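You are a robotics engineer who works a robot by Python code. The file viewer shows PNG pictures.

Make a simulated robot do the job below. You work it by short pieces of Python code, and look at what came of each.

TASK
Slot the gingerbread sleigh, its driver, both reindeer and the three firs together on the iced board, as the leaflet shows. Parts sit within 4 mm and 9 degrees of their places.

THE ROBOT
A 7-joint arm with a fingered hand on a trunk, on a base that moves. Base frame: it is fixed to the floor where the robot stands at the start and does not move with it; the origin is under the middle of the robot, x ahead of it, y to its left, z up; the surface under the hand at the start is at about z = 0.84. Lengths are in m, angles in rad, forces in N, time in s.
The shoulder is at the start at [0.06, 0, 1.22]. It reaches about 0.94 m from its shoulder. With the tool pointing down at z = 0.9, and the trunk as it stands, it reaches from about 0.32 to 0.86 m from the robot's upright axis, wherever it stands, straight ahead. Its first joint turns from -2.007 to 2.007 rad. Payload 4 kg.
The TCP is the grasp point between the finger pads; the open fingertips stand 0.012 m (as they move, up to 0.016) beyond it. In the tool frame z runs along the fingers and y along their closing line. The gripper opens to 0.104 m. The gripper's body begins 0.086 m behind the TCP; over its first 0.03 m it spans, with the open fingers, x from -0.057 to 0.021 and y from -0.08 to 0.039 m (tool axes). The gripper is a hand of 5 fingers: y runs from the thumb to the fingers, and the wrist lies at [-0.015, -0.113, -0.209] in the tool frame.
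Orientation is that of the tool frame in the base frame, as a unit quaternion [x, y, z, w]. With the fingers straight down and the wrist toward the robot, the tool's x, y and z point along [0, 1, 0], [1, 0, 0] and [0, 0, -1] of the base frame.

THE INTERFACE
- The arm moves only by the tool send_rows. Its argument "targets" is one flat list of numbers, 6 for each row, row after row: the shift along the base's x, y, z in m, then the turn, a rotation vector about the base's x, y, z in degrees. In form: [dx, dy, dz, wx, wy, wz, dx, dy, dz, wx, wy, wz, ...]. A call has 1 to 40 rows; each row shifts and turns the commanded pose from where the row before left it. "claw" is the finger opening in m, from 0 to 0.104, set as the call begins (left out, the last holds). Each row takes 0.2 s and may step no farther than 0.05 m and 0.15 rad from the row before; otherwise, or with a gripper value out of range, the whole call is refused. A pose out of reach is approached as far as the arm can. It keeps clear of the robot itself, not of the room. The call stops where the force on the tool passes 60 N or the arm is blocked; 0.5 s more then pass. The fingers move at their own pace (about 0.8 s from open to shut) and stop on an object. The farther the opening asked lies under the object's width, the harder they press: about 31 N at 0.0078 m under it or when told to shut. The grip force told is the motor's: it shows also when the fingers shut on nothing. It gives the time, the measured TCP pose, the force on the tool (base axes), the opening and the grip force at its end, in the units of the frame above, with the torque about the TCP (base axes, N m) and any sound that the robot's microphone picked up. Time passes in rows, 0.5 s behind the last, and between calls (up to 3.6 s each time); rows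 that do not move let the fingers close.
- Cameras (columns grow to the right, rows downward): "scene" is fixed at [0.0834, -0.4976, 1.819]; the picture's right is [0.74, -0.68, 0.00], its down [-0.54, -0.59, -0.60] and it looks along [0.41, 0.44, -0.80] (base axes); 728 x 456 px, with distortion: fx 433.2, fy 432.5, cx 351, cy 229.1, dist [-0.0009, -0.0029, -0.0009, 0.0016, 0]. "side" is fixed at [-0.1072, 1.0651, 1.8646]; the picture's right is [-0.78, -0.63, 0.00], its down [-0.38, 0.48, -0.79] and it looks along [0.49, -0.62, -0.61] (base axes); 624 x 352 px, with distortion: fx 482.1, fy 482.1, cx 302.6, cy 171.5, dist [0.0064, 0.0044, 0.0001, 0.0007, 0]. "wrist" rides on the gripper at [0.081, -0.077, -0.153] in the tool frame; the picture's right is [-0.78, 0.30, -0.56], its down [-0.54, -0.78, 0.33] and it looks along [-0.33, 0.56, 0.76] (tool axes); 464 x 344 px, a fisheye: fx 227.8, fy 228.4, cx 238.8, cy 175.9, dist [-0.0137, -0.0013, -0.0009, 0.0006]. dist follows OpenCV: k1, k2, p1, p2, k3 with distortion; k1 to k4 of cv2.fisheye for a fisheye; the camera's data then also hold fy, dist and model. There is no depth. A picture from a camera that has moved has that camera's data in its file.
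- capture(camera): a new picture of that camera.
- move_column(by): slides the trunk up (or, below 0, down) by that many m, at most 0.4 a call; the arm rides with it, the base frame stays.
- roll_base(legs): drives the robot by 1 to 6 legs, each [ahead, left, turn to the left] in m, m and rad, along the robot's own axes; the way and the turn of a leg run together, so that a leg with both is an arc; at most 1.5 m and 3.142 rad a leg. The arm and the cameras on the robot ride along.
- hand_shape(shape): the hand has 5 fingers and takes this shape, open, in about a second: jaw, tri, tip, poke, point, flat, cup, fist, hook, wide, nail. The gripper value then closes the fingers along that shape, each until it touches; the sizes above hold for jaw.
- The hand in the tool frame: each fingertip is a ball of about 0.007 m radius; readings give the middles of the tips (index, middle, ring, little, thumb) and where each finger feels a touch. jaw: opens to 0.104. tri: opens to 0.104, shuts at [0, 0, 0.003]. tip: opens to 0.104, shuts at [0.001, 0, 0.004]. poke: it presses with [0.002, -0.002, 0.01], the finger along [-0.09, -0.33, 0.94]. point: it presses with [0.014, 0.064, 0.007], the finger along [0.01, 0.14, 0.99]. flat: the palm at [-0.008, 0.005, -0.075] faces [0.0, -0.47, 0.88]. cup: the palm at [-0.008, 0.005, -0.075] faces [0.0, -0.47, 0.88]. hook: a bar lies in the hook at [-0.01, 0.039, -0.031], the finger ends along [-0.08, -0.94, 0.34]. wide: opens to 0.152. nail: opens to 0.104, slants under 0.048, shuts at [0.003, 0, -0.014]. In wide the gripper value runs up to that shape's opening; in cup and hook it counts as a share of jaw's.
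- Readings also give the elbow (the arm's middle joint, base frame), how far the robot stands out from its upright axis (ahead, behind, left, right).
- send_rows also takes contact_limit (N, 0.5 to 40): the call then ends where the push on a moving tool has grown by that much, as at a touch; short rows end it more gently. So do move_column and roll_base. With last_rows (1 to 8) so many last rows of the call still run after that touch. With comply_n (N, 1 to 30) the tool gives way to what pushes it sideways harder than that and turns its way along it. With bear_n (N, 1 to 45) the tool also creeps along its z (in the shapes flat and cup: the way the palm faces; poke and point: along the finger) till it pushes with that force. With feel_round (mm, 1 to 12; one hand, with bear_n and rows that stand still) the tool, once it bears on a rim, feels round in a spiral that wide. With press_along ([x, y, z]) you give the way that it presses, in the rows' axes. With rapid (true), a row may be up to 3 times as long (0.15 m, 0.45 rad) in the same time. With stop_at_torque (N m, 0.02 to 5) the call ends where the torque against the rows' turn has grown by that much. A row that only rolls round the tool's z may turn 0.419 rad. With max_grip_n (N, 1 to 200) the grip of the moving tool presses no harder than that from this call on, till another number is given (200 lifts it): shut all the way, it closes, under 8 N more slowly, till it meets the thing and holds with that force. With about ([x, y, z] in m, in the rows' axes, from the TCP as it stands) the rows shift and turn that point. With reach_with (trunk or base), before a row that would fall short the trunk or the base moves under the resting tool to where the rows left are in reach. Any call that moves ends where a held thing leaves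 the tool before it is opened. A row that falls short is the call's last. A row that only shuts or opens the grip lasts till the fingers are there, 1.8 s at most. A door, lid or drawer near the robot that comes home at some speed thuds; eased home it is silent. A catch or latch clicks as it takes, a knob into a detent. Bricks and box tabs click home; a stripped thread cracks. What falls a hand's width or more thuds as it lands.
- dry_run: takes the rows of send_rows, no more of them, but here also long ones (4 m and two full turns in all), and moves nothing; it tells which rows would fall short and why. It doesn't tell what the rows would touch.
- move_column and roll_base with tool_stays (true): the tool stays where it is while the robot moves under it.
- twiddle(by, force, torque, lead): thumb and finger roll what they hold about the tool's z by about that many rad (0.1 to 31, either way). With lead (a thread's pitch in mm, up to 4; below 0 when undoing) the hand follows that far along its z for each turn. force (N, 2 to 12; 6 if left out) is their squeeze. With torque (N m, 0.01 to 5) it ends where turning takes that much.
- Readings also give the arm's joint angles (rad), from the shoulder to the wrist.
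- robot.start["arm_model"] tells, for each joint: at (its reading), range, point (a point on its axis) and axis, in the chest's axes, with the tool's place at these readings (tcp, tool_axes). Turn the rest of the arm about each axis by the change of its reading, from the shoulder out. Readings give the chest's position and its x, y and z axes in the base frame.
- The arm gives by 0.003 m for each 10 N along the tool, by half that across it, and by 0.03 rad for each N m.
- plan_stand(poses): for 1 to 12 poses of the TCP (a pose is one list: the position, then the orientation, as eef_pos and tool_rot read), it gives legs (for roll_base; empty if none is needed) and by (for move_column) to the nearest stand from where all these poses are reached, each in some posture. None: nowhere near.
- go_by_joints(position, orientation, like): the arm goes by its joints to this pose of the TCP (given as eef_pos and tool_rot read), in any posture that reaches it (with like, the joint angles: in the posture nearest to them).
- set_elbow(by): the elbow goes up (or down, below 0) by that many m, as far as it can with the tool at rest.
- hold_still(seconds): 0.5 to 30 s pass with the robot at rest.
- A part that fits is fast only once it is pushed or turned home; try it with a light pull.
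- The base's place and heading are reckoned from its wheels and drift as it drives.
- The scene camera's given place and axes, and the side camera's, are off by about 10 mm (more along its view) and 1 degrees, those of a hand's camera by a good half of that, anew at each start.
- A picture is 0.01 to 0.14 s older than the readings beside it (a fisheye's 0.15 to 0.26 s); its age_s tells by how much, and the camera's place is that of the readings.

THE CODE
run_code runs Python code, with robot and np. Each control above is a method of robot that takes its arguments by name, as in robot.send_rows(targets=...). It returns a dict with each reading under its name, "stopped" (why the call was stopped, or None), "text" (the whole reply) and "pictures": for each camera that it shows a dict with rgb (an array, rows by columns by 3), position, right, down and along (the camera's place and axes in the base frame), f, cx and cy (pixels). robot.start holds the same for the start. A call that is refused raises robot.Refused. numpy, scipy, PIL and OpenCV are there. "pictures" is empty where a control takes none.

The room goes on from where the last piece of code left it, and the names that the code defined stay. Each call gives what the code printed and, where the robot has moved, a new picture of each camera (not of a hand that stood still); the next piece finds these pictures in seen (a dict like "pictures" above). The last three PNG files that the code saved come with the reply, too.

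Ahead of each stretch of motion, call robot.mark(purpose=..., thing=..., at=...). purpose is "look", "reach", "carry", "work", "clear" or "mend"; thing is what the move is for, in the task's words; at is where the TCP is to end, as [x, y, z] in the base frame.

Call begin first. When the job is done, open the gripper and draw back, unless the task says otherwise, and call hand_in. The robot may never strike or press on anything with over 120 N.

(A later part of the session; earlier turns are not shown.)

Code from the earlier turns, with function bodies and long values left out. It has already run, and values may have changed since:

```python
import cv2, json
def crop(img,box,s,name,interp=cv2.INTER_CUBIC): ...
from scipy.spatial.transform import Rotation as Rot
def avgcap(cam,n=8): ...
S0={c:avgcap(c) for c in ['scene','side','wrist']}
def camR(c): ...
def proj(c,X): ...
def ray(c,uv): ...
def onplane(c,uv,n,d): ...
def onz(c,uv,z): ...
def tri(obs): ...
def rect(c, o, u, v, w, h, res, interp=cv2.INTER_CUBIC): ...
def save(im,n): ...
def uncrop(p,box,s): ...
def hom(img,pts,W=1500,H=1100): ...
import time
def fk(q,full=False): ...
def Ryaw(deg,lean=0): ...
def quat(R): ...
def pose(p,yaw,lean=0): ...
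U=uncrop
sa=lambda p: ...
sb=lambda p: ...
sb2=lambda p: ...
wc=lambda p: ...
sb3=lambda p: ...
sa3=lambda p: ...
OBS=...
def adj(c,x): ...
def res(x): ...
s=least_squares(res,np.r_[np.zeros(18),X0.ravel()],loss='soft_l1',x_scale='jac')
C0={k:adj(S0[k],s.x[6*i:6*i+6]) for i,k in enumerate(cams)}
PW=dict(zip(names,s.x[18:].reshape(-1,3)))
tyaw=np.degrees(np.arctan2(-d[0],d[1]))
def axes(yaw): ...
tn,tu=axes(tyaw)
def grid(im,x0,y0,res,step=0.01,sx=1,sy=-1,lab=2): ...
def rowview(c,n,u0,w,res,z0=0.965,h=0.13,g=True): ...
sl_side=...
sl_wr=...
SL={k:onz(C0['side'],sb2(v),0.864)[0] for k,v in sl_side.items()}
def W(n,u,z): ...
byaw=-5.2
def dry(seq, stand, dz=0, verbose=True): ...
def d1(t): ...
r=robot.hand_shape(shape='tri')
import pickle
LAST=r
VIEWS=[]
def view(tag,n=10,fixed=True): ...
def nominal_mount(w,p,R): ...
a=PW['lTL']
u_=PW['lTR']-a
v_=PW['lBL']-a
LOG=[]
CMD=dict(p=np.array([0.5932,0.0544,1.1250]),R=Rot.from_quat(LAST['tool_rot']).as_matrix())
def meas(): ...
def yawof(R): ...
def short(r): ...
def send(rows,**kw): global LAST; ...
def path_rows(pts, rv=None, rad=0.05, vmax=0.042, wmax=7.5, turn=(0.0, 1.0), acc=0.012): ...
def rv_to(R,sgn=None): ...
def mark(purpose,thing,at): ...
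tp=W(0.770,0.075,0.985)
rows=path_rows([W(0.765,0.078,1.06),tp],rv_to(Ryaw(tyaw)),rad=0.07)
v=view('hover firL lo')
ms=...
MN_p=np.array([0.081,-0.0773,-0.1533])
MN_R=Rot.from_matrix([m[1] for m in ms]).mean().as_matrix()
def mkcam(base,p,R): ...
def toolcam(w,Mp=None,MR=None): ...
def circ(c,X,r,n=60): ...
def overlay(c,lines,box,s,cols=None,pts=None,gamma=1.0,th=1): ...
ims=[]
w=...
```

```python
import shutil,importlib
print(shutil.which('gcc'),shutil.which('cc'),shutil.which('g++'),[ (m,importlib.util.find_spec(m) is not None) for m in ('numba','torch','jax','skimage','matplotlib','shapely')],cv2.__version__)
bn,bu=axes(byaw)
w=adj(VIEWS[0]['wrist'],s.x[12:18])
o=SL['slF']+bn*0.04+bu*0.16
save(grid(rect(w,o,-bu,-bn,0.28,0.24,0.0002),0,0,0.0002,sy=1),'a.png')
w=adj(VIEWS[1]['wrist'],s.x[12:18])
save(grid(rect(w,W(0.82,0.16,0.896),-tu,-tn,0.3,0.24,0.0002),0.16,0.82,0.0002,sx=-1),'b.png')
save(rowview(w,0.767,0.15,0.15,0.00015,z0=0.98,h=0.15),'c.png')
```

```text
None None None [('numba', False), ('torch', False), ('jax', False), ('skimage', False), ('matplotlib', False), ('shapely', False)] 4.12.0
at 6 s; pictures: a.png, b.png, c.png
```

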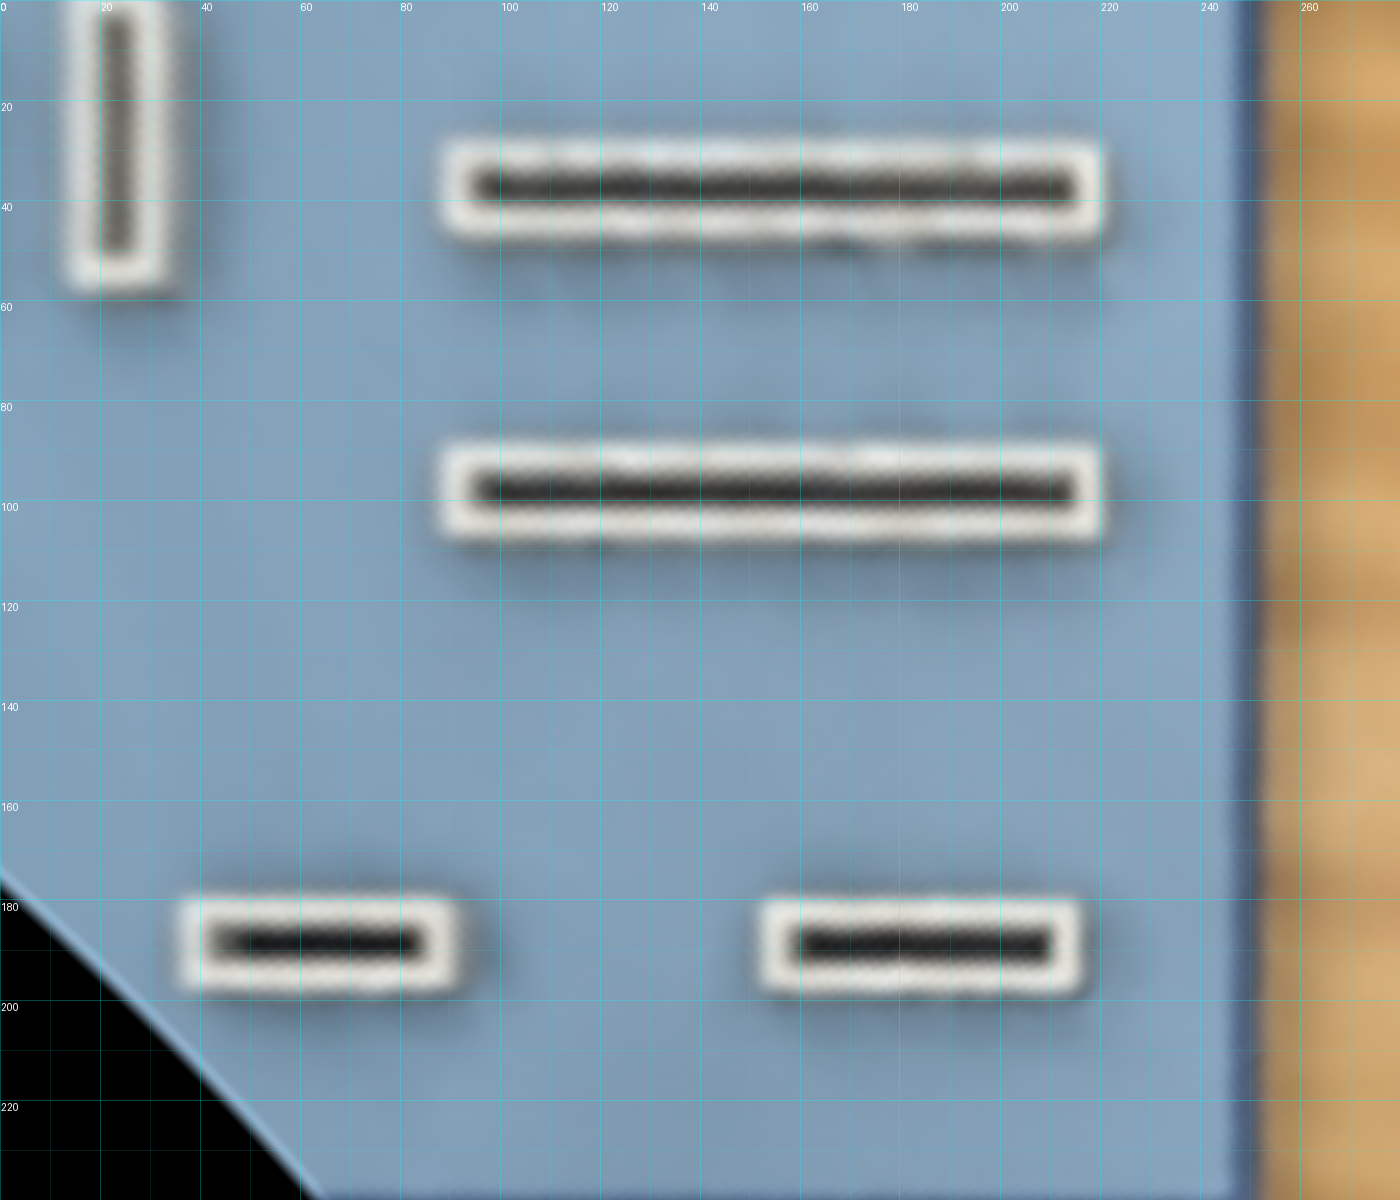

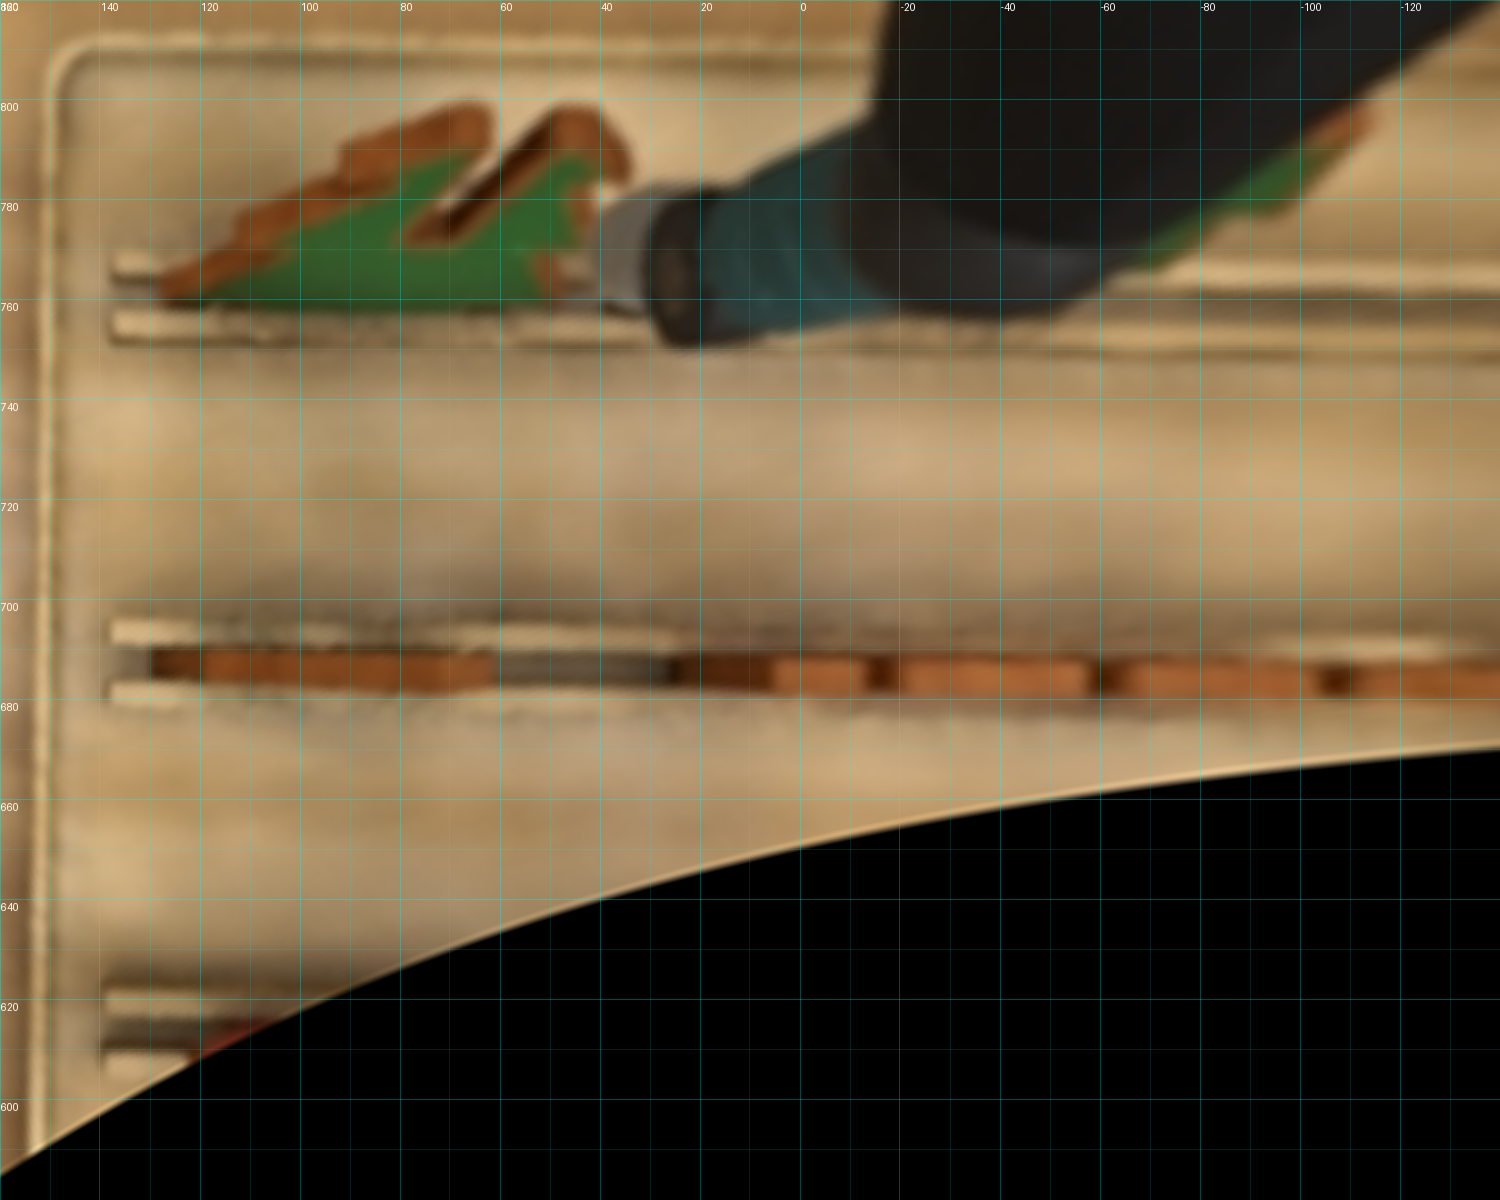

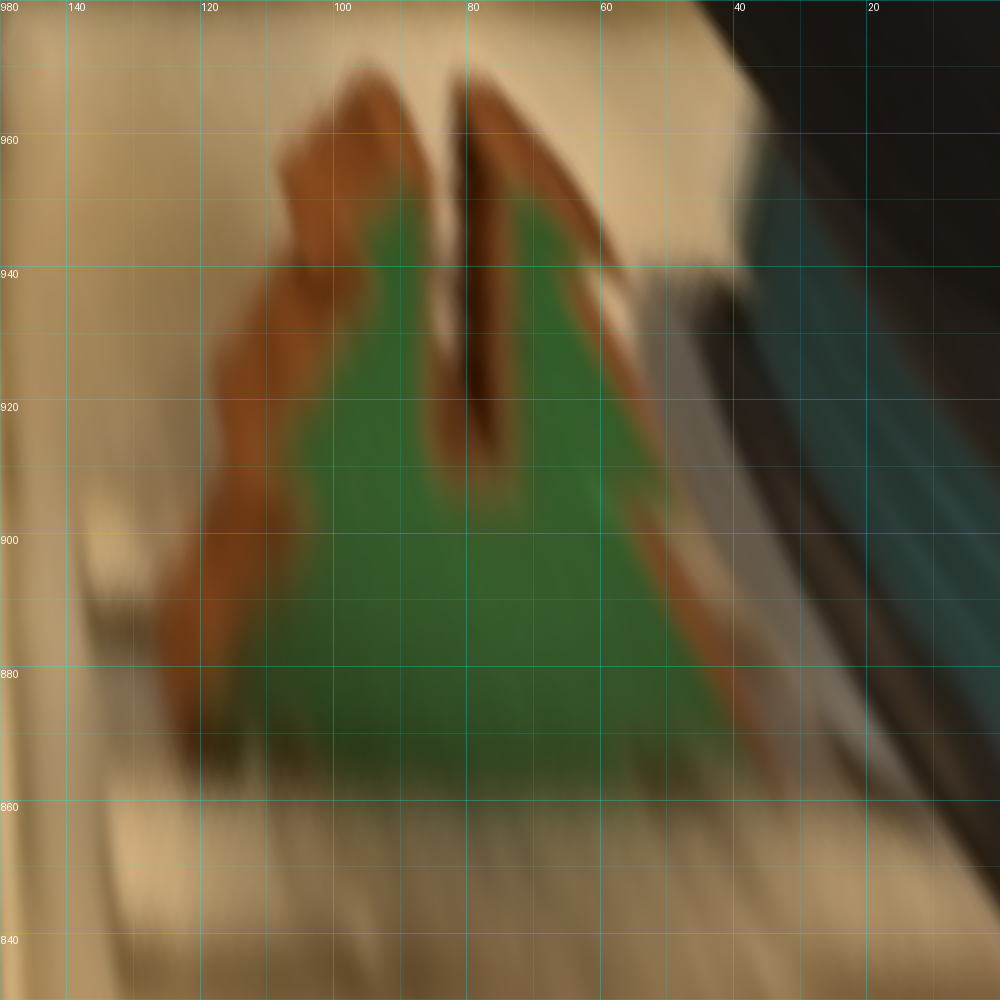

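```python
src=r'''
import numpy as np, cv2, copy, pickle
from scipy.spatial.transform import Rotation as Rot
from scipy.ndimage import map_coordinates
PAR={}   # name -> dict(v,mu,sd)
def par(name,v,sd):
    v=np.atleast_1d(np.array(v,float));PAR[name]=dict(v=v.copy(),mu=v.copy(),sd=np.broadcast_to(np.array(sd,float),v.shape).copy())
def pv(n): return PAR[n]['v']
def T4(p,R=np.eye(3)):
    T=np.eye(4);T[:3,:3]=R;T[:3,3]=p;return T
def rodr(w): return cv2.Rodrigues(np.array(w,float))[0]
def Rz(d): return rodr([0,0,np.radians(d)])
FR={}
def frame(name,parent,T0,sd):
    FR[name]=(parent,np.array(T0));par(name,np.zeros(6),sd)
def TL(name):
    x=pv(name);return FR[name][1]@T4(x[:3],rodr(x[3:]))
def TW(name):
    if name is None: return np.eye(4)
    return TW(FR[name][0])@TL(name)
def chain(name): return [] if name is None else chain(FR[name][0])+[name]
def inv(T): return T4(-T[:3,:3].T@T[:3,3],T[:3,:3].T)
def app(T,X): return np.asarray(X)@T[:3,:3].T+T[:3,3]
def area(L): return .5*np.sum(L[:,0]*np.roll(L[:,1],-1)-L[:,1]*np.roll(L[:,0],-1))
def inset(L,e):
    d=np.roll(L,-1,0)-L;d=d/np.linalg.norm(d,axis=1)[:,None];n=np.stack([-d[:,1],d[:,0]],1)*np.sign(area(L));m=np.roll(n,1,0)
    k=(n+m)/np.maximum(1+np.sum(n*m,1),0.25)[:,None];return L+e*k
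class MB:
    def __init__(s,topo=True): s.V=[];s.F=[];s.n=0;s.topo=topo
    def add(s,X): s.V.append(X);i=np.arange(s.n,s.n+len(X));s.n+=len(X);return i
    def flat(s,loops,f,flip=False):
        I=[s.add(f(L)) for L in loops]
        if s.topo: s.F.append([i[::-1] if flip else i for i in I])
    def prism(s,loops,lo,hi):
        # loops: outer CCW, holes CW, seen from the hi side
        A=[s.add(lo(L)) for L in loops];B=[s.add(hi(L)) for L in loops]
        if not s.topo: return
        s.F.append(B);s.F.append([a[::-1] for a in A])
        for a,b in zip(A,B):
            for i in range(len(a)):
                j=(i+1)%len(a);s.F.append([np.array([a[i],a[j],b[j],b[i]])])
def atz(z): return lambda L:np.c_[L,np.full(len(L),z)]
def aty(y): return lambda L:np.c_[L[:,0],np.full(len(L),y),L[:,1]]
def rectL(cx,cy,hx,hy): return np.array([[cx-hx,cy-hy],[cx+hx,cy-hy],[cx+hx,cy+hy],[cx-hx,cy+hy]])
MESH={}
def mesh(name,fn,deps,use=None):
    m=MB();fn(m);E={}
    for k,f in enumerate(m.F):
        for L in f:
            for a,b in zip(L,np.roll(L,-1)): E.setdefault((min(a,b),max(a,b)),[]).append(k)
    MESH[name]=dict(fn=fn,deps=deps,F=m.F,E=E,use=use)
def verts(name):
    m=MB(False);MESH[name]['fn'](m);return np.vstack(m.V)
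def pj(K,Y):
    d=K['dist']
    if K['model']=='fisheye':
        r=np.hypot(Y[:,0],Y[:,1])+1e-12;th=np.arctan2(r,Y[:,2]);t2=th*th
        k=th*(1+t2*(d[0]+t2*(d[1]+t2*(d[2]+t2*d[3]))))/r;x=Y[:,0]*k;y=Y[:,1]*k
    else:
        a=Y[:,0]/Y[:,2];b=Y[:,1]/Y[:,2];r2=a*a+b*b;k=1+d[0]*r2+d[1]*r2**2+d[4]*r2**3
        x=a*k+2*d[2]*a*b+d[3]*(r2+2*a*a);y=b*k+d[2]*(r2+2*b*b)+2*d[3]*a*b
    return np.stack([K['f']*x+K['cx'],K['fy']*y+K['cy']],1)
SS=4;RAYS={};RAYFN=[None]
def rays(K):
    key=K['f']
    if key not in RAYS:
        H,W=K['rgb'].shape[:2];c=dict(K);c.update(position=np.zeros(3),right=np.array([1.,0,0]),down=np.array([0,1.,0]),along=np.array([0,0,1.]))
        i,j=np.meshgrid(np.arange(W),np.arange(H));v=RAYFN[0](c,np.stack([i,j],-1)).reshape(H,W,3).astype(np.float32)
        RAYS[key]=cv2.resize(v,None,fx=SS,fy=SS,interpolation=cv2.INTER_LINEAR)
    return RAYS[key]
IM={}  # name -> dict(K, cam, objs=[(mesh,frame,fit)], mask, blur)
def render(name):
    im=IM[name];K=im['K'];RY=rays(K);H,W=RY.shape[:2];Z=np.full((H,W),9,np.float32);Lb=np.zeros((H,W),np.int32)
    Tc=inv(TW(im['cam']));base=1;info=[]
    for ms,fr,fit in im['objs']:
        V=app(Tc@TW(fr),verts(ms));F=MESH[ms]['F'];info.append((base,V))
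        for k,f in enumerate(F):
            A=V[f[0]];B=np.roll(A,-1,0);a=A-A[0];b=B-A[0]
            n=np.array([a[:,1]@b[:,2]-a[:,2]@b[:,1],a[:,2]@b[:,0]-a[:,0]@b[:,2],a[:,0]@b[:,1]-a[:,1]@b[:,0]]);nn=np.sqrt(n@n)
            if nn<1e-12: continue
            n=n/nn;d=n@A[0]
            if d>=-1e-5: continue
            Q=[]
            for L in f:
                A=V[L];B=np.roll(A,-1,0);m=int(np.sqrt(((B-A)**2).sum(1).max())/0.008)+1
                X=(A[:,None]+(B-A)[:,None]*(np.arange(m)/m)[None,:,None]).reshape(-1,3);Q.append((pj(K,X)+.5)*SS-.5)
            x0,y0=np.maximum(np.floor(Q[0].min(0)).astype(int)-1,0);x1,y1=np.minimum(np.ceil(Q[0].max(0)).astype(int)+2,[W,H])
            if x1<=x0 or y1<=y0: continue
            M=np.zeros((y1-y0,x1-x0),np.uint8);cv2.fillPoly(M,[np.round((q-[x0,y0])*64).astype(np.int32) for q in Q],1,cv2.LINE_8,6)
            with np.errstate(all='ignore'): z=d/(RY[y0:y1,x0:x1]@n.astype(np.float32))
            rr=np.linalg.norm(V[f[0]],axis=1);z=np.where(z<=0,8,np.minimum(z,rr.max()))
            Zs=Z[y0:y1,x0:x1];m=(M>0)&(z<Zs);Zs[m]=z[m];Lb[y0:y1,x0:x1][m]=base+k
        base+=len(F)
    return Lb,Z,info,base
def synth(name,Lb,nl):
    im=IM[name];I=im['K']['rgb'].astype(np.float32);H,W=Lb.shape
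    up=lambda a:cv2.resize(a,(W,H),interpolation=cv2.INTER_LINEAR)
    e=np.ones((H,W),np.uint8);e[:,1:][Lb[:,1:]!=Lb[:,:-1]]=0;e[:,:-1][Lb[:,1:]!=Lb[:,:-1]]=0;e[1:][Lb[1:]!=Lb[:-1]]=0;e[:-1][Lb[1:]!=Lb[:-1]]=0
    D=cv2.distanceTransform(e,cv2.DIST_L2,3)/SS
    w=(np.minimum(D+.15,2.2)**4)*np.where(D>4,.3,1)*(cv2.resize(im['mask'],(W,H),interpolation=cv2.INTER_NEAREST)*.999+.001)
    sub=(slice(0,None,2),slice(0,None,2));TS=5*SS
    ti=(np.arange(H)//TS)[:,None]*(W//TS+1)+(np.arange(W)//TS)[None,:]
    key=ti.astype(np.int64)*nl+Lb;uq,ix=np.unique(key[sub],return_inverse=True);ix=ix.ravel();ws=w[sub].ravel();lab=uq%nl
    full=np.minimum(np.searchsorted(uq,key),len(uq)-1);bad=uq[full]!=key
    sw=np.bincount(ix,ws);swl=np.bincount(lab,sw,nl)+1e-9;cnt=np.bincount(lab,np.ones(len(lab)),nl)+1e-9;k=(0.15*swl/cnt)[lab]
    C=np.zeros((len(uq),3));CL=np.zeros((nl,3));S=np.zeros_like(I)
    for it in range(3):
        R=up(I-S)[sub].reshape(-1,3);s=np.stack([np.bincount(ix,ws*R[:,c]) for c in range(3)],1)
        ml=np.stack([np.bincount(lab,s[:,c],nl) for c in range(3)],1)/swl[:,None]
        C=np.clip(C+(s+k[:,None]*ml[lab])/(sw+k)[:,None],0,255);CL=np.clip(CL+ml,0,255)
        big=C.astype(np.float32)[full];big[bad]=CL[Lb[bad]]
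        S=cv2.GaussianBlur(cv2.resize(big,(W//SS,H//SS),interpolation=cv2.INTER_AREA),(0,0),im['blur'])
    return S,big
def samp(I,P):
    return cv2.remap(I,P[...,0].astype(np.float32),P[...,1].astype(np.float32),cv2.INTER_CUBIC,borderMode=cv2.BORDER_REPLICATE)
def match(name,R=2.0,minc=22):
    im=IM[name];K=im['K'];Lb,Z,info,nl=render(name);S,big=synth(name,Lb,nl);I=K['rgb'].astype(np.float32);H,W=I.shape[:2]
    im['S']=S;out=[];im['drawn']=[]
    for (ms,fr,fit),(base,V) in zip(im['objs'],info):
        M=MESH[ms];E=list(M['E'].items());ij=np.array([e[0] for e in E]);fa=np.array([(e[1]*2)[:2] for e in E])+base
        a=pj(K,V[ij[:,0]]);b=pj(K,V[ij[:,1]]);mid=pj(K,V[ij].mean(1));ln=np.linalg.norm(a-mid,axis=1)+np.linalg.norm(b-mid,axis=1);ns=np.where(ln<2.5,0,np.maximum(1,np.minimum((ln/2).astype(int),300)))
        if M['use'] is not None: ns=ns*M['use'](verts(ms),ij)
        if ns.sum()==0: continue
        k=np.repeat(np.arange(len(E)),ns);f=np.concatenate([(np.arange(n)+1)/(n+1) for n in ns])
        X=V[ij[k,0]]*(1-f)[:,None]+V[ij[k,1]]*f[:,None];x=pj(K,X);t=pj(K,X+(V[ij[k,1]]-V[ij[k,0]])*1e-3)-x;t/=np.linalg.norm(t,axis=1)[:,None]+1e-15;n=np.stack([-t[:,1],t[:,0]],1)
        ok=(x[:,0]>3)&(x[:,0]<W-4)&(x[:,1]>3)&(x[:,1]<H-4)
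        k,f,X,x,t,n=[q[ok] for q in (k,f,X,x,t,n)]
        if len(k)==0: continue
        idx=lambda p:(np.round((p[:,1]+.5)*SS-.5).astype(int),np.round((p[:,0]+.5)*SS-.5).astype(int))
        ia,ib=idx(x+.45*n),idx(x-.45*n);la,lb=Lb[ia],Lb[ib];dist=np.linalg.norm(X,axis=1)
        oa=(la==fa[k,0])|(la==fa[k,1]);ob=(lb==fa[k,0])|(lb==fa[k,1]);tol=dist/K['f']*2.5
        ok=(la!=lb)&((oa&ob)|(oa&(Z[ib]>dist-tol))|(ob&(Z[ia]>dist-tol)))&(im['mask'][np.round(x[:,1]).astype(int),np.round(x[:,0]).astype(int)]>0)
        im['drawn'].append(x[ok])
        dc=big[ia]-big[ib];cn=np.linalg.norm(dc,axis=1);ok&=cn>minc
        if not fit or ok.sum()==0: continue
        k,f,x,t,n,dc,cn=[q[ok] for q in (k,f,x,t,n,dc,cn)];dc=dc/cn[:,None]
        ts=np.arange(-R-2,R+2.01,.25);tc=ts[2:-2]
        def prof(J):
            p=sum(samp(J,x[:,None]+n[:,None]*ts[None,:,None]+o*t[:,None]) for o in (-.7,0,.7))/3
            p=(p*dc[:,None]).sum(-1);g=p[:,4:]-p[:,:-4];g[:,1:-1]=.25*g[:,2:]+.5*g[:,1:-1]+.25*g[:,:-2];return g
        def peak(g,t0,Rr,sg):
            pk=np.zeros_like(g,bool);pk[:,1:-1]=(g[:,1:-1]>=g[:,2:])&(g[:,1:-1]>g[:,:-2]);dt=tc[None]-t0[:,None];pk&=np.abs(dt)<=Rr
            sc=np.where(pk,g*np.exp(-.5*(dt/sg)**2),-1);j=np.clip(sc.argmax(1),2,len(tc)-3);r=np.arange(len(g))
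            a,b,c=g[r,j-2],g[r,j],g[r,j+2];cur=np.minimum(a-2*b+c,-1e-6)
            return tc[j]+np.clip(.25*(a-c)/cur,-.25,.25),b,sc.max(1)>0,-cur
        t1,g1,o1,c1=peak(prof(S),np.zeros(len(x)),0.9,1.0);t2,g2,o2,c2=peak(prof(I),t1,R,R)
        ok=o1&o2&(g1>7)&(g2>.55*g1)&(g2<(2.0 if R<=2 else 4)*g1)
        sg=np.sqrt(0.35**2+(5/np.maximum(g2,1))**2)*im.get('sig',1)
        if ok.sum(): out.append(dict(im=name,ms=ms,fr=fr,i=ij[k[ok],0],j=ij[k[ok],1],f=f[ok],n=n[ok],x=(x+n*(t2-t1)[:,None])[ok],sg=sg[ok]))
    im['M']=out;return out
def bres(b,V=None):
    im=IM[b['im']];V=verts(b['ms']) if V is None else V
    X=V[b['i']]*(1-b['f'])[:,None]+V[b['j']]*b['f'][:,None]
    return ((pj(im['K'],app(inv(TW(im['cam']))@TW(b['fr']),X))-b['x'])*b['n']).sum(1)/b['sg']
EXTRA={} # name -> (fn, deps)
COV={}
def solve(ims,free,iters=3,extra=True,c=1.2):
    ix={};N=0
    for n in free:
        a=np.where(PAR[n]['sd']>0)[0];ix[n]=(a,np.arange(N,N+len(a)));N+=len(a)
    for it in range(iters):
        A=np.zeros((N,N));g=np.zeros(N)
        for n,(a,q) in ix.items():
            P=PAR[n];A[q,q]+=1/P['sd'][a]**2;g[q]+=(P['v']-P['mu'])[a]/P['sd'][a]**2
        def acc(fn,deps,rob,shape=(),fn2=None):
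            deps=[d for d in dict.fromkeys(deps) if d in ix]
            if not deps: return
            r=fn();J=[];Q=[]
            for d in deps:
                for a,q in zip(*ix[d]):
                    v=PAR[d]['v'];o=v[a];v[a]=o+1e-6;J.append(((fn2 if d in shape else fn)()-r)/1e-6);v[a]=o;Q.append(q)
            if not Q: return
            J=np.array(J);w=1/(1+(r/c)**2) if rob else np.ones(len(r));A[np.ix_(Q,Q)]+=(J*w)@J.T;g[Q]+=(J*w)@r
        for nm in ims:
            for b in IM[nm].get('M',[]):
                V=verts(b['ms']);sh=MESH[b['ms']]['deps']
                acc(lambda:bres(b,V),chain(IM[nm]['cam'])+chain(b['fr'])+sh,True,sh,lambda:bres(b))
        if extra:
            for fn,deps in EXTRA.values(): acc(fn,deps,False)
        s=np.sqrt(np.diag(A));Ci=np.linalg.inv(A/s/s[:,None])/s/s[:,None];dx=-Ci@g
        for n,(a,q) in ix.items():
            PAR[n]['v'][a]+=dx[q];sd=np.zeros(len(PAR[n]['v']));sd[a]=np.sqrt(np.diag(Ci)[q]);COV[n]=sd
    return ix,Ci
def report(ims):
    for nm in ims:
        print(nm,' '.join('%s:%d/%.2f'%(b['fr'] if b['fr'] not in('board','tray') else b['ms'],len(b['f']),np.median(np.abs(bres(b)*b['sg']))*1.48) for b in IM[nm].get('M',[])))
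def fit(ims,free,Rs=(3,2,1.5),also=()):
    for R in Rs:
        for nm in ims: match(nm,R)
        o=solve(list(ims)+list(also),free,c=1.2*max(1,R/1.5))
    return o
def show(name,box,s,gamma=.8,syn=False,dots=True,rematch=True):
    if rematch: match(name,1.5)
    im=IM[name];x0,y0,x1,y1=box;I=np.clip(im['S'],0,255).astype(np.uint8) if syn else im['K']['rgb']
    o=cv2.resize(I[y0:y1,x0:x1],None,fx=s,fy=s,interpolation=cv2.INTER_CUBIC);o=np.ascontiguousarray((255*(o/255.)**gamma).astype(np.uint8))
    if dots:
        for x in im['drawn']:
            for p in x: cv2.circle(o,tuple(np.round(((p-[x0,y0]+.5)*s-.5)*16).astype(int).tolist()),16,(0,255,255),-1,cv2.LINE_AA,4)
        for b in im['M']:
            for p in b['x']: cv2.circle(o,tuple(np.round(((p-[x0,y0]+.5)*s-.5)*16).astype(int).tolist()),12,(255,0,255),-1,cv2.LINE_AA,4)
    return o
def camof(name):
    T=TW(IM[name]['cam']);c=dict(IM[name]['K']);c['position']=T[:3,3];c['right'],c['down'],c['along']=T[:3,:3].T;return c
'''
open('ef.py','w').write(src);exec(src);RAYFN[0]=ray
# first: point bundle with the new views, to start the edge fit
D=np.pi/180
frame('cscene',None,T4(C0['scene']['position'],camR(C0['scene'])),[.02]*3+[.02]*3)
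frame('cside',None,T4(C0['side']['position'],camR(C0['side'])),[.02]*3+[.02]*3)
par('mount',np.zeros(6),[.005]*3+[.01]*3)
MN=T4(MN_p,MN_R)
def toolprior(v):
    Ta=T4(v['p'],Rot.from_quat(v['q']).as_matrix());Tb=T4(v['wrist']['position'],camR(v['wrist']))@inv(MN)
    return T4((Ta[:3,3]*.6+Tb[:3,3]*.4),Rot.from_matrix([Ta[:3,:3],Tb[:3,:3]]).mean().as_matrix())
class Alias(dict): pass
def addview(name,v,sd=None):
    frame('t'+name,None,toolprior(v),[.0008]*3+[.003]*3 if sd is None else sd)
    FR['c'+name]=('t'+name,MN);PAR['c'+name]=PAR['mount']
# the mount is one parameter under many names
_chain=chain
def chain(name):
    if name is None: return []
    return chain(FR[name][0])+['mount' if PAR[name] is PAR['mount'] else name]
v0=dict(p=np.array(robot.start['eef_pos']),q=np.array(robot.start['tool_rot']),wrist=S0['wrist'],tips=np.array(robot.start['fingertips']))
addview('w0',v0,[.005,.005,.001,.003,.003,.01]);addview('w1',VIEWS[0]);addview('w2',VIEWS[1])
for n,v in (('w0',v0),('w1',VIEWS[0]),('w2',VIEWS[1])): IM[n]=dict(K=v['wrist'],cam='c'+n,objs=[],blur=0.85)
IM['sc0']=dict(K=S0['scene'],cam='cscene',objs=[],blur=0.5);IM['sd0']=dict(K=S0['side'],cam='cside',objs=[],blur=0.5)
IM['sc1']=dict(K=VIEWS[0]['scene'],cam='cscene',objs=[],blur=0.5)
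PO={n:{dict(scene='sc0',side='sd0',wrist='w0')[k]:uv for k,uv in o.items()} for n,o in OBS.items() if n!='thumb'}
for n,p in dict(lTR=[806,106],lBR=[540,431],lBL=[160,160],g5L=[601,497],g4L=[552,594],g3L=[497,700],g2L=[440,817],g1L=[386,940],bNR=[219,686],bFR=[405,372],tipM=[668,597]).items(): PO[n]['w1']=wc(p)
for n,p in dict(lBR=[341,513],g5L=[446,630],g4L=[354,813],g3L=[277,997],bFR=[133,420]).items(): PO[n]['w2']=wc(p)
for n in PO: par('P'+n,PW[n],.05)
def pres(n): return lambda:np.concatenate([(pj(IM[k]['K'],app(inv(TW(IM[k]['cam'])),pv('P'+n)[None]))[0]-uv)/0.8 for k,uv in PO[n].items()])
for n in PO: EXTRA['P'+n]=(pres(n),['P'+n,'mount','cscene','cside','tw0','tw1','tw2'])
tp_=lambda p,k:U([p[0]-500*k,p[1]],(200,130),5)
TIPS=[(v0['tips'][0],tp_([266,160],0)),(v0['tips'][2],tp_([404,236],0)),(v0['tips'][4],tp_([84,780],0)),(VIEWS[0]['tips'][0],tp_([756,149],1)),(VIEWS[0]['tips'][1],tp_([824,196],1)),
      (VIEWS[1]['tips'][0],tp_([1204,277],2)),(VIEWS[1]['tips'][1],tp_([1279,327],2)),(VIEWS[1]['tips'][4],tp_([1150,585],2))]
def mountT(): x=pv('mount');return MN@T4(x[:3],rodr(x[3:]))
EXTRA['tips']=(lambda:((pj(S0['wrist'],app(inv(mountT()),np.array([t[0] for t in TIPS])))-np.array([t[1] for t in TIPS]))/0.7).ravel(),['mount'])
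solve([],['mount','cscene','cside','tw0','tw1','tw2']+['P'+n for n in PO],iters=5)
np.set_printoptions(suppress=True,linewidth=170)
for n in ['mount','cscene','cside','tw0','tw1','tw2']: print(n,(pv(n)*1e3).round(1),(COV[n]*1e3).round(1))
for n in PO: print(n,pv('P'+n).round(4),(EXTRA['P'+n][0]()*.8).round(1))
print((EXTRA['tips'][0]()*.7).round(1))
```

```text
mount [-2.2  0.8  2.  -3.5 -0.2 -6.5] [1.1 1.1 1.  5.  5.3 5.2]
cscene [-2.8 -0.2  3.7  0.8  0.7 -0.7] [8.9 9.3 7.8 7.6 7.4 6.8]
cside [ 7.9 -4.6  1.5 -3.8 -5.3 -0.3] [10.3 13.1 10.1  8.2  6.4  6.5]
tw0 [ 2.8  1.3 -0.   0.3 -0.8  1.3] [1.6 1.9 0.9 2.7 2.7 3.9]
tw1 [-0.3 -0.1 -0.2 -0.1 -0.3 -0. ] [0.7 0.8 0.7 2.7 2.6 2.7]
tw2 [ 0.2  0.1  0.2 -0.5  0.2  0.8] [0.7 0.8 0.8 3.  2.9 2.8]
lTL [1.0185 0.4732 1.1086] [ 0.2 -0.4  0.2  0.3]
lTR [0.9573 0.0608 1.1075] [-0.2  0.2 -0.4 -0.1 -0.1 -0.   0.3  0. ]
lBR [0.811  0.0828 0.8474] [-0.5  0.3 -0.2 -1.  -0.6  0.4 -0.4 -0.2  0.4 -0.1]
lBL [0.8741 0.4968 0.845 ] [ 0.   0.4 -0.3 -0.5 -0.6  0.2  0.2 -0.1]
g1L [0.4445 0.0725 0.8518] [ 0.5 -0.3  0.8  0.4 -0.6 -0.3  0.4 -0.1]
g2L [0.5289 0.0592 0.8498] [ 0.8  0.1  0.7  0.4 -0.5 -0.9  0.2  0.6]
g3L [0.6112 0.0466 0.8522] [ 0.2 -0.3  1.2  0.1  0.7 -0.3 -0.2  0.8 -0.3 -0.5]
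g4L [0.6961 0.0336 0.8506] [ 0.6 -0.2  1.2  0.3  0.1 -0.2 -0.5 -0.4 -0.   0.1]
g5L [0.7822 0.021  0.8501] [ 0.6 -0.1  0.5  0.4  0.3 -0.4 -0.3  0.  -0.1  0.1]
g1R [ 0.3618 -0.4785  0.8527] [-0.4  0.4 -0.9 -0.6]
g2R [ 0.4509 -0.4915  0.8455] [ 0.4 -0.3 -0.2  0.7  0.2  0.7]
g3R [ 0.5335 -0.5047  0.8479] [ 0.1 -0.2  0.3  0.3]
g4R [ 0.617  -0.5173  0.8497] [-0.2  0.3 -0.4 -0.4]
tipL [ 0.7554 -0.152   0.9532] [-0.   0.1 -0.1 -0.1]
tipM [ 0.6905 -0.0123  0.9371] [-0.2 -0.5 -0.1 -0.1  0.1  0.8 -0.  -0.4]
tipS [ 0.4606 -0.3928  0.9235] [-0.1  0.1  0.3 -0.3 -0.2 -0.3]
sl3 [0.6113 0.0322 0.9196] [-0.2  0.1 -0.5 -0.2  0.1  0.2]
sl4 [ 0.6789 -0.0819  0.9188] [-0.4  0.1 -0.3  0.4  0.5 -0. ]
bNR [0.5499 0.2122 0.8547] [-0.5 -0.  -1.4 -0.5  0.3  0.4 -0.   0.5]
bFR [0.8004 0.191  0.8526] [-0.7  0.2 -0.4  0.6  0.1 -0.1  1.  -0.5 -0.2  0.3]
bFL [0.837  0.5884 0.8522] [-0.1 -0.2 -0.1  0.2]
[ 0.4 -0.1 -0.4  0.6  0.8 -0.5 -0.3 -0.7 -0.2 -0.5 -0.  -0.7 -0.4  0.9 -0.2  0.9]
at 6 s; pictures: none, as the robot has not moved
```

```python
for k in list(EXTRA):
    if k[0]=='P': EXTRA.pop(k)
PP={n:pv('P'+n).copy() for n in PO}
d=PP['bFL']-PP['bFR'];byaw=np.degrees(np.arctan2(-d[0],d[1]));print(byaw,np.linalg.norm(d))
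bc=(PP['bFL']+PP['bNR'])/2;bc[2]=0.852
frame('board',None,T4(bc,Rz(byaw)),[.005,.005,.005,.002,.002,.02])
par('bdim',[.125,.2,.008],.004)
par('rim',[.012,.004,.005],[.004,.002,.002])   # height, half gap, wall
SLOTS=dict(firL=(.026,0),firM=(.021,0),firS=(.018,0),slN=(.060,0),slF=(.060,0),dAh=(.023,1),dAf=(.023,1),dBh=(.023,1),dBf=(.023,1))
for k,(hl,o) in SLOTS.items():
    X=tri([(camof('sd0'),sb2(sl_side[k])),(camof('w0'),wc(sl_wr[k]))])[0] if k in sl_wr else onz(camof('sd0'),sb2(sl_side[k]),.864)[0]
    q=app(inv(TW('board')),X);par('s_'+k,[q[0],q[1],hl],[.004,.004,.004]);print(k,q.round(4))
def m_board(m):
    a,b,t=pv('bdim');m.prism([rectL(0,0,a,b)],atz(-t),atz(0))
mesh('board',m_board,['bdim'],use=lambda V,ij:(V[ij,2].min(1)>-1e-4))
def m_slot(k):
    def f(m):
        x,y,hl=pv('s_'+k);h,g,w=pv('rim');hx,hy=(hl,g) if SLOTS[k][1] else (g,hl)
        m.prism([rectL(x,y,hx+w,hy+w),rectL(x,y,hx,hy)[::-1]],atz(0.0001),atz(h));m.flat([rectL(x,y,hx,hy)],atz(0.0003))
    return f
for k in SLOTS: mesh('s_'+k,m_slot(k),['s_'+k,'rim'],use=lambda V,ij:(V[ij,2].min(1)>2e-3))
d=np.mean([PP[f'g{i}L']-PP[f'g{i}R'] for i in (1,2,3,4)],0);tyaw=np.degrees(np.arctan2(-d[0],d[1]));tn,tu=axes(tyaw);print(tyaw)
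frame('tray',None,T4(W(PP['g3L']@tn,0,0.843),Rz(tyaw)),[.005,0,.004,.002,.002,.02])
par('rail',[.085,.004,.004,.012,.136,-.426],[.001,.002,.002,0.004,.005,.005])
def m_tray(m):
    p,g,w,h,u0,u1=pv('rail')
    for i in range(5):
        x=(i-2)*p
        for s_ in (-1,1): m.prism([rectL(x+s_*(g+w/2),(u0+u1)/2,w/2,(u0-u1)/2)],atz(0),atz(h))
        m.flat([rectL(x,(u0+u1)/2,g,(u0-u1)/2)],atz(0.0002))
mesh('tray',m_tray,['rail'],use=lambda V,ij:(V[ij,2].min(1)>2e-3))
lx=PP['lTR']-PP['lTL']+PP['lBR']-PP['lBL'];lx[2]=0;lx/=np.linalg.norm(lx);ly=PP['lTR']-PP['lBR'];ly-=lx*(ly@lx);ly/=np.linalg.norm(ly)
frame('leaf',None,T4(PP['lBR'],np.stack([lx,ly,np.cross(lx,ly)],1)),[.005]*3+[.02]*3)
q=app(inv(TW('leaf')),onplane(camof('w2'),[wc([177,196]),wc([355,325]),wc([297,457]),wc([133,326])],TW('leaf')[:3,2],TW('leaf')[:3,2]@PP['lBR']));print(q)
par('ldim',[.42,.298,q[[0,3],0].mean(),q[[1,2],0].mean(),q[[2,3],1].mean(),q[[0,1],1].mean()],.005)
def m_leaf(m):
    w,h,a,b,c,d=pv('ldim');m.flat([rectL(-w/2,h/2,w/2,h/2)],atz(0));m.flat([np.array([[a,c],[b,c],[b,d],[a,d]])],atz(0.0001))
mesh('leaf',m_leaf,['ldim'])
par('thick',[.0035,.0003,.0015],[.001,.0003,.001])  # half thickness, icing height, icing inset
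SHAPE={}
def plate(name,fn,deps,iced=True):
    SHAPE[name]=fn
    def f(m):
        L=fn();t,h,e=pv('thick')
        if area(L)<0: L=L[::-1]
        m.prism([L],aty(t),aty(-t))
        if iced:
            I=inset(L,e);m.flat([I],aty(-t-abs(h)-2e-5));m.flat([I],aty(t+abs(h)+2e-5),True)
    mesh(name,f,deps+['thick'])
def sym(H):
    H=np.array(H,float);M=H[::-1]*[-1,1];M=M[(np.abs(H[::-1,0])>1e-9)];return np.vstack([H,M])
par('notch',[.0042,.002,.003],[.001,.0015,.002])  # half width, flare width, flare height
def f_firlo(n):
    def f():
        tw,th,a0,z1,b1,a1,z2,b2,a2,z3,b3,zs=pv(n);g,cw,ch=pv('notch')
        return sym([[tw,0],[tw,th],[a0,th],[b1,z1],[a1,z1],[b2,z2],[a2,z2],[b3,z3],[g+cw,z3],[g,z3-ch],[g,zs]])
    return f
def f_firup(n):
    def f():
        a0,z1,b1,a1,z2,b2,a2,z3,zs=pv(n);g,cw,ch=pv('notch')
        return sym([[g,zs],[g,ch],[g+cw,0],[a0,0],[b1,z1],[a1,z1],[b2,z2],[a2,z2],[0,z3]])
    return f
mm=lambda a:np.array(a)*1e-3
par('firLlo',mm([25,17,44,54,26,33,89,16,22,109,10,62]),.003);par('firMlo',mm([20,17,36,47,21,27,74,14,18,89,9,54]),.003);par('firSlo',mm([17,17,28,40,17,22,62,12,15,74,8,47]),.003)
par('firLup',mm([44,42,26,33,75,15,22,110,48]),.003);par('firMup',mm([36,35,21,27,62,12,18,92,40]),.003);par('firSup',mm([28,28,17,22,50,10,15,76,32]),.003)
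for k in 'LMS': plate(f'fir{k}lo',f_firlo(f'fir{k}lo'),[f'fir{k}lo','notch']);plate(f'fir{k}up',f_firup(f'fir{k}up'),[f'fir{k}up','notch'])
RP=np.array([[0,-1,0],[1,0,0],[0,0,1.]])  # part x = tray y
PARTS={}
def intray(name,ms,row,u):
    frame('T'+name,'tray',T4([(row-3)*.085,u,0],RP),[.004,.0005,0,.005,0,.004]);PARTS[name]=ms
intray('firLlo','firLlo',5,.078);intray('firLup','firLup',5,-.042);intray('firMup','firMup',4,.088);intray('firMlo','firMlo',4,-.203);intray('firSlo','firSlo',2,-.022);intray('firSup','firSup',2,-.326)
def mkmask(K,polys,fish=False):
    H,W_=K['rgb'].shape[:2];m=np.ones((H,W_),np.uint8)
    if fish:
        i,j=np.meshgrid(np.arange(W_),np.arange(H));m[np.hypot(i-K['cx'],j-K['cy'])>243]=0
    for p in polys: cv2.fillPoly(m,[np.round(np.array(p)).astype(np.int32)],0)
    return m
H_open=np.array([[728,470],[770,420],[830,395],[950,365],[1392,560],[1392,1032],[1100,1032],[1105,930],[1020,830],[985,765],[850,840],[750,885],[660,900],[610,880],[612,820],[660,775],[735,745],[800,640],[835,590],[815,550],[770,535],[735,505]])/3
H_40=np.array([[690,555],[720,490],[790,415],[950,365],[1392,560],[1392,1032],[1100,1032],[1105,930],[1020,830],[985,765],[850,845],[800,845],[755,820],[680,805],[648,765],[655,715],[695,700],[775,715],[810,640],[800,610],[765,620],[735,595],[705,590]])/3
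IM['w0']['mask']=mkmask(S0['wrist'],[H_open],True);IM['w1']['mask']=IM['w0']['mask'];IM['w2']['mask']=mkmask(S0['wrist'],[H_40],True)
IM['sc0']['mask']=mkmask(S0['scene'],[[[0,0],[300,120],[385,170],[382,198],[335,200],[326,222],[312,220],[315,190],[0,150]]])
IM['sc1']['mask']=mkmask(S0['scene'],[[[200,30],[330,75],[392,125],[388,160],[352,155],[345,175],[330,172],[332,140],[200,90]]])
IM['sd0']['mask']=mkmask(S0['side'],[[[360,115],[370,85],[420,60],[412,135],[396,136],[388,105]]])
FIX=[('board','board',1),('tray','tray',1),('leaf','leaf',1)]+[('s_'+k,'board',1) for k in SLOTS]
for n in IM: IM[n]['objs']=FIX+[(PARTS[k],'T'+k,1) for k in PARTS]
t0=time.time()
save(show('w1',(0,30,350,344),4),'a.png');save(show('w2',(0,30,350,344),4),'b.png');save(show('sd0',(140,85,480,310),4),'c.png');print(time.time()-t0)
```

```text
-5.255205255275281 0.39907958838095525
firL [-0.0766 -0.1399  0.0125]
firM [-0.0764 -0.0212  0.0122]
firS [-0.0781  0.0985  0.012 ]
slN [ 0.0153 -0.1106  0.0106]
slF [ 0.0762 -0.1108  0.01  ]
dAh [0.0833 0.0213 0.0122]
dAf [0.0832 0.0677 0.0112]
dBh [0.0139 0.0996 0.0117]
dBf [0.0147 0.1472 0.0106]
-8.197508482671807
[[-0.13690061  0.07759089 -0.        ]
 [-0.03097453  0.07798914  0.        ]
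 [-0.02967772  0.01060279 -0.        ]
 [-0.13813604  0.01159334 -0.        ]]
9.275480031967163
at 6 s; pictures: a.png, b.png, c.png
```

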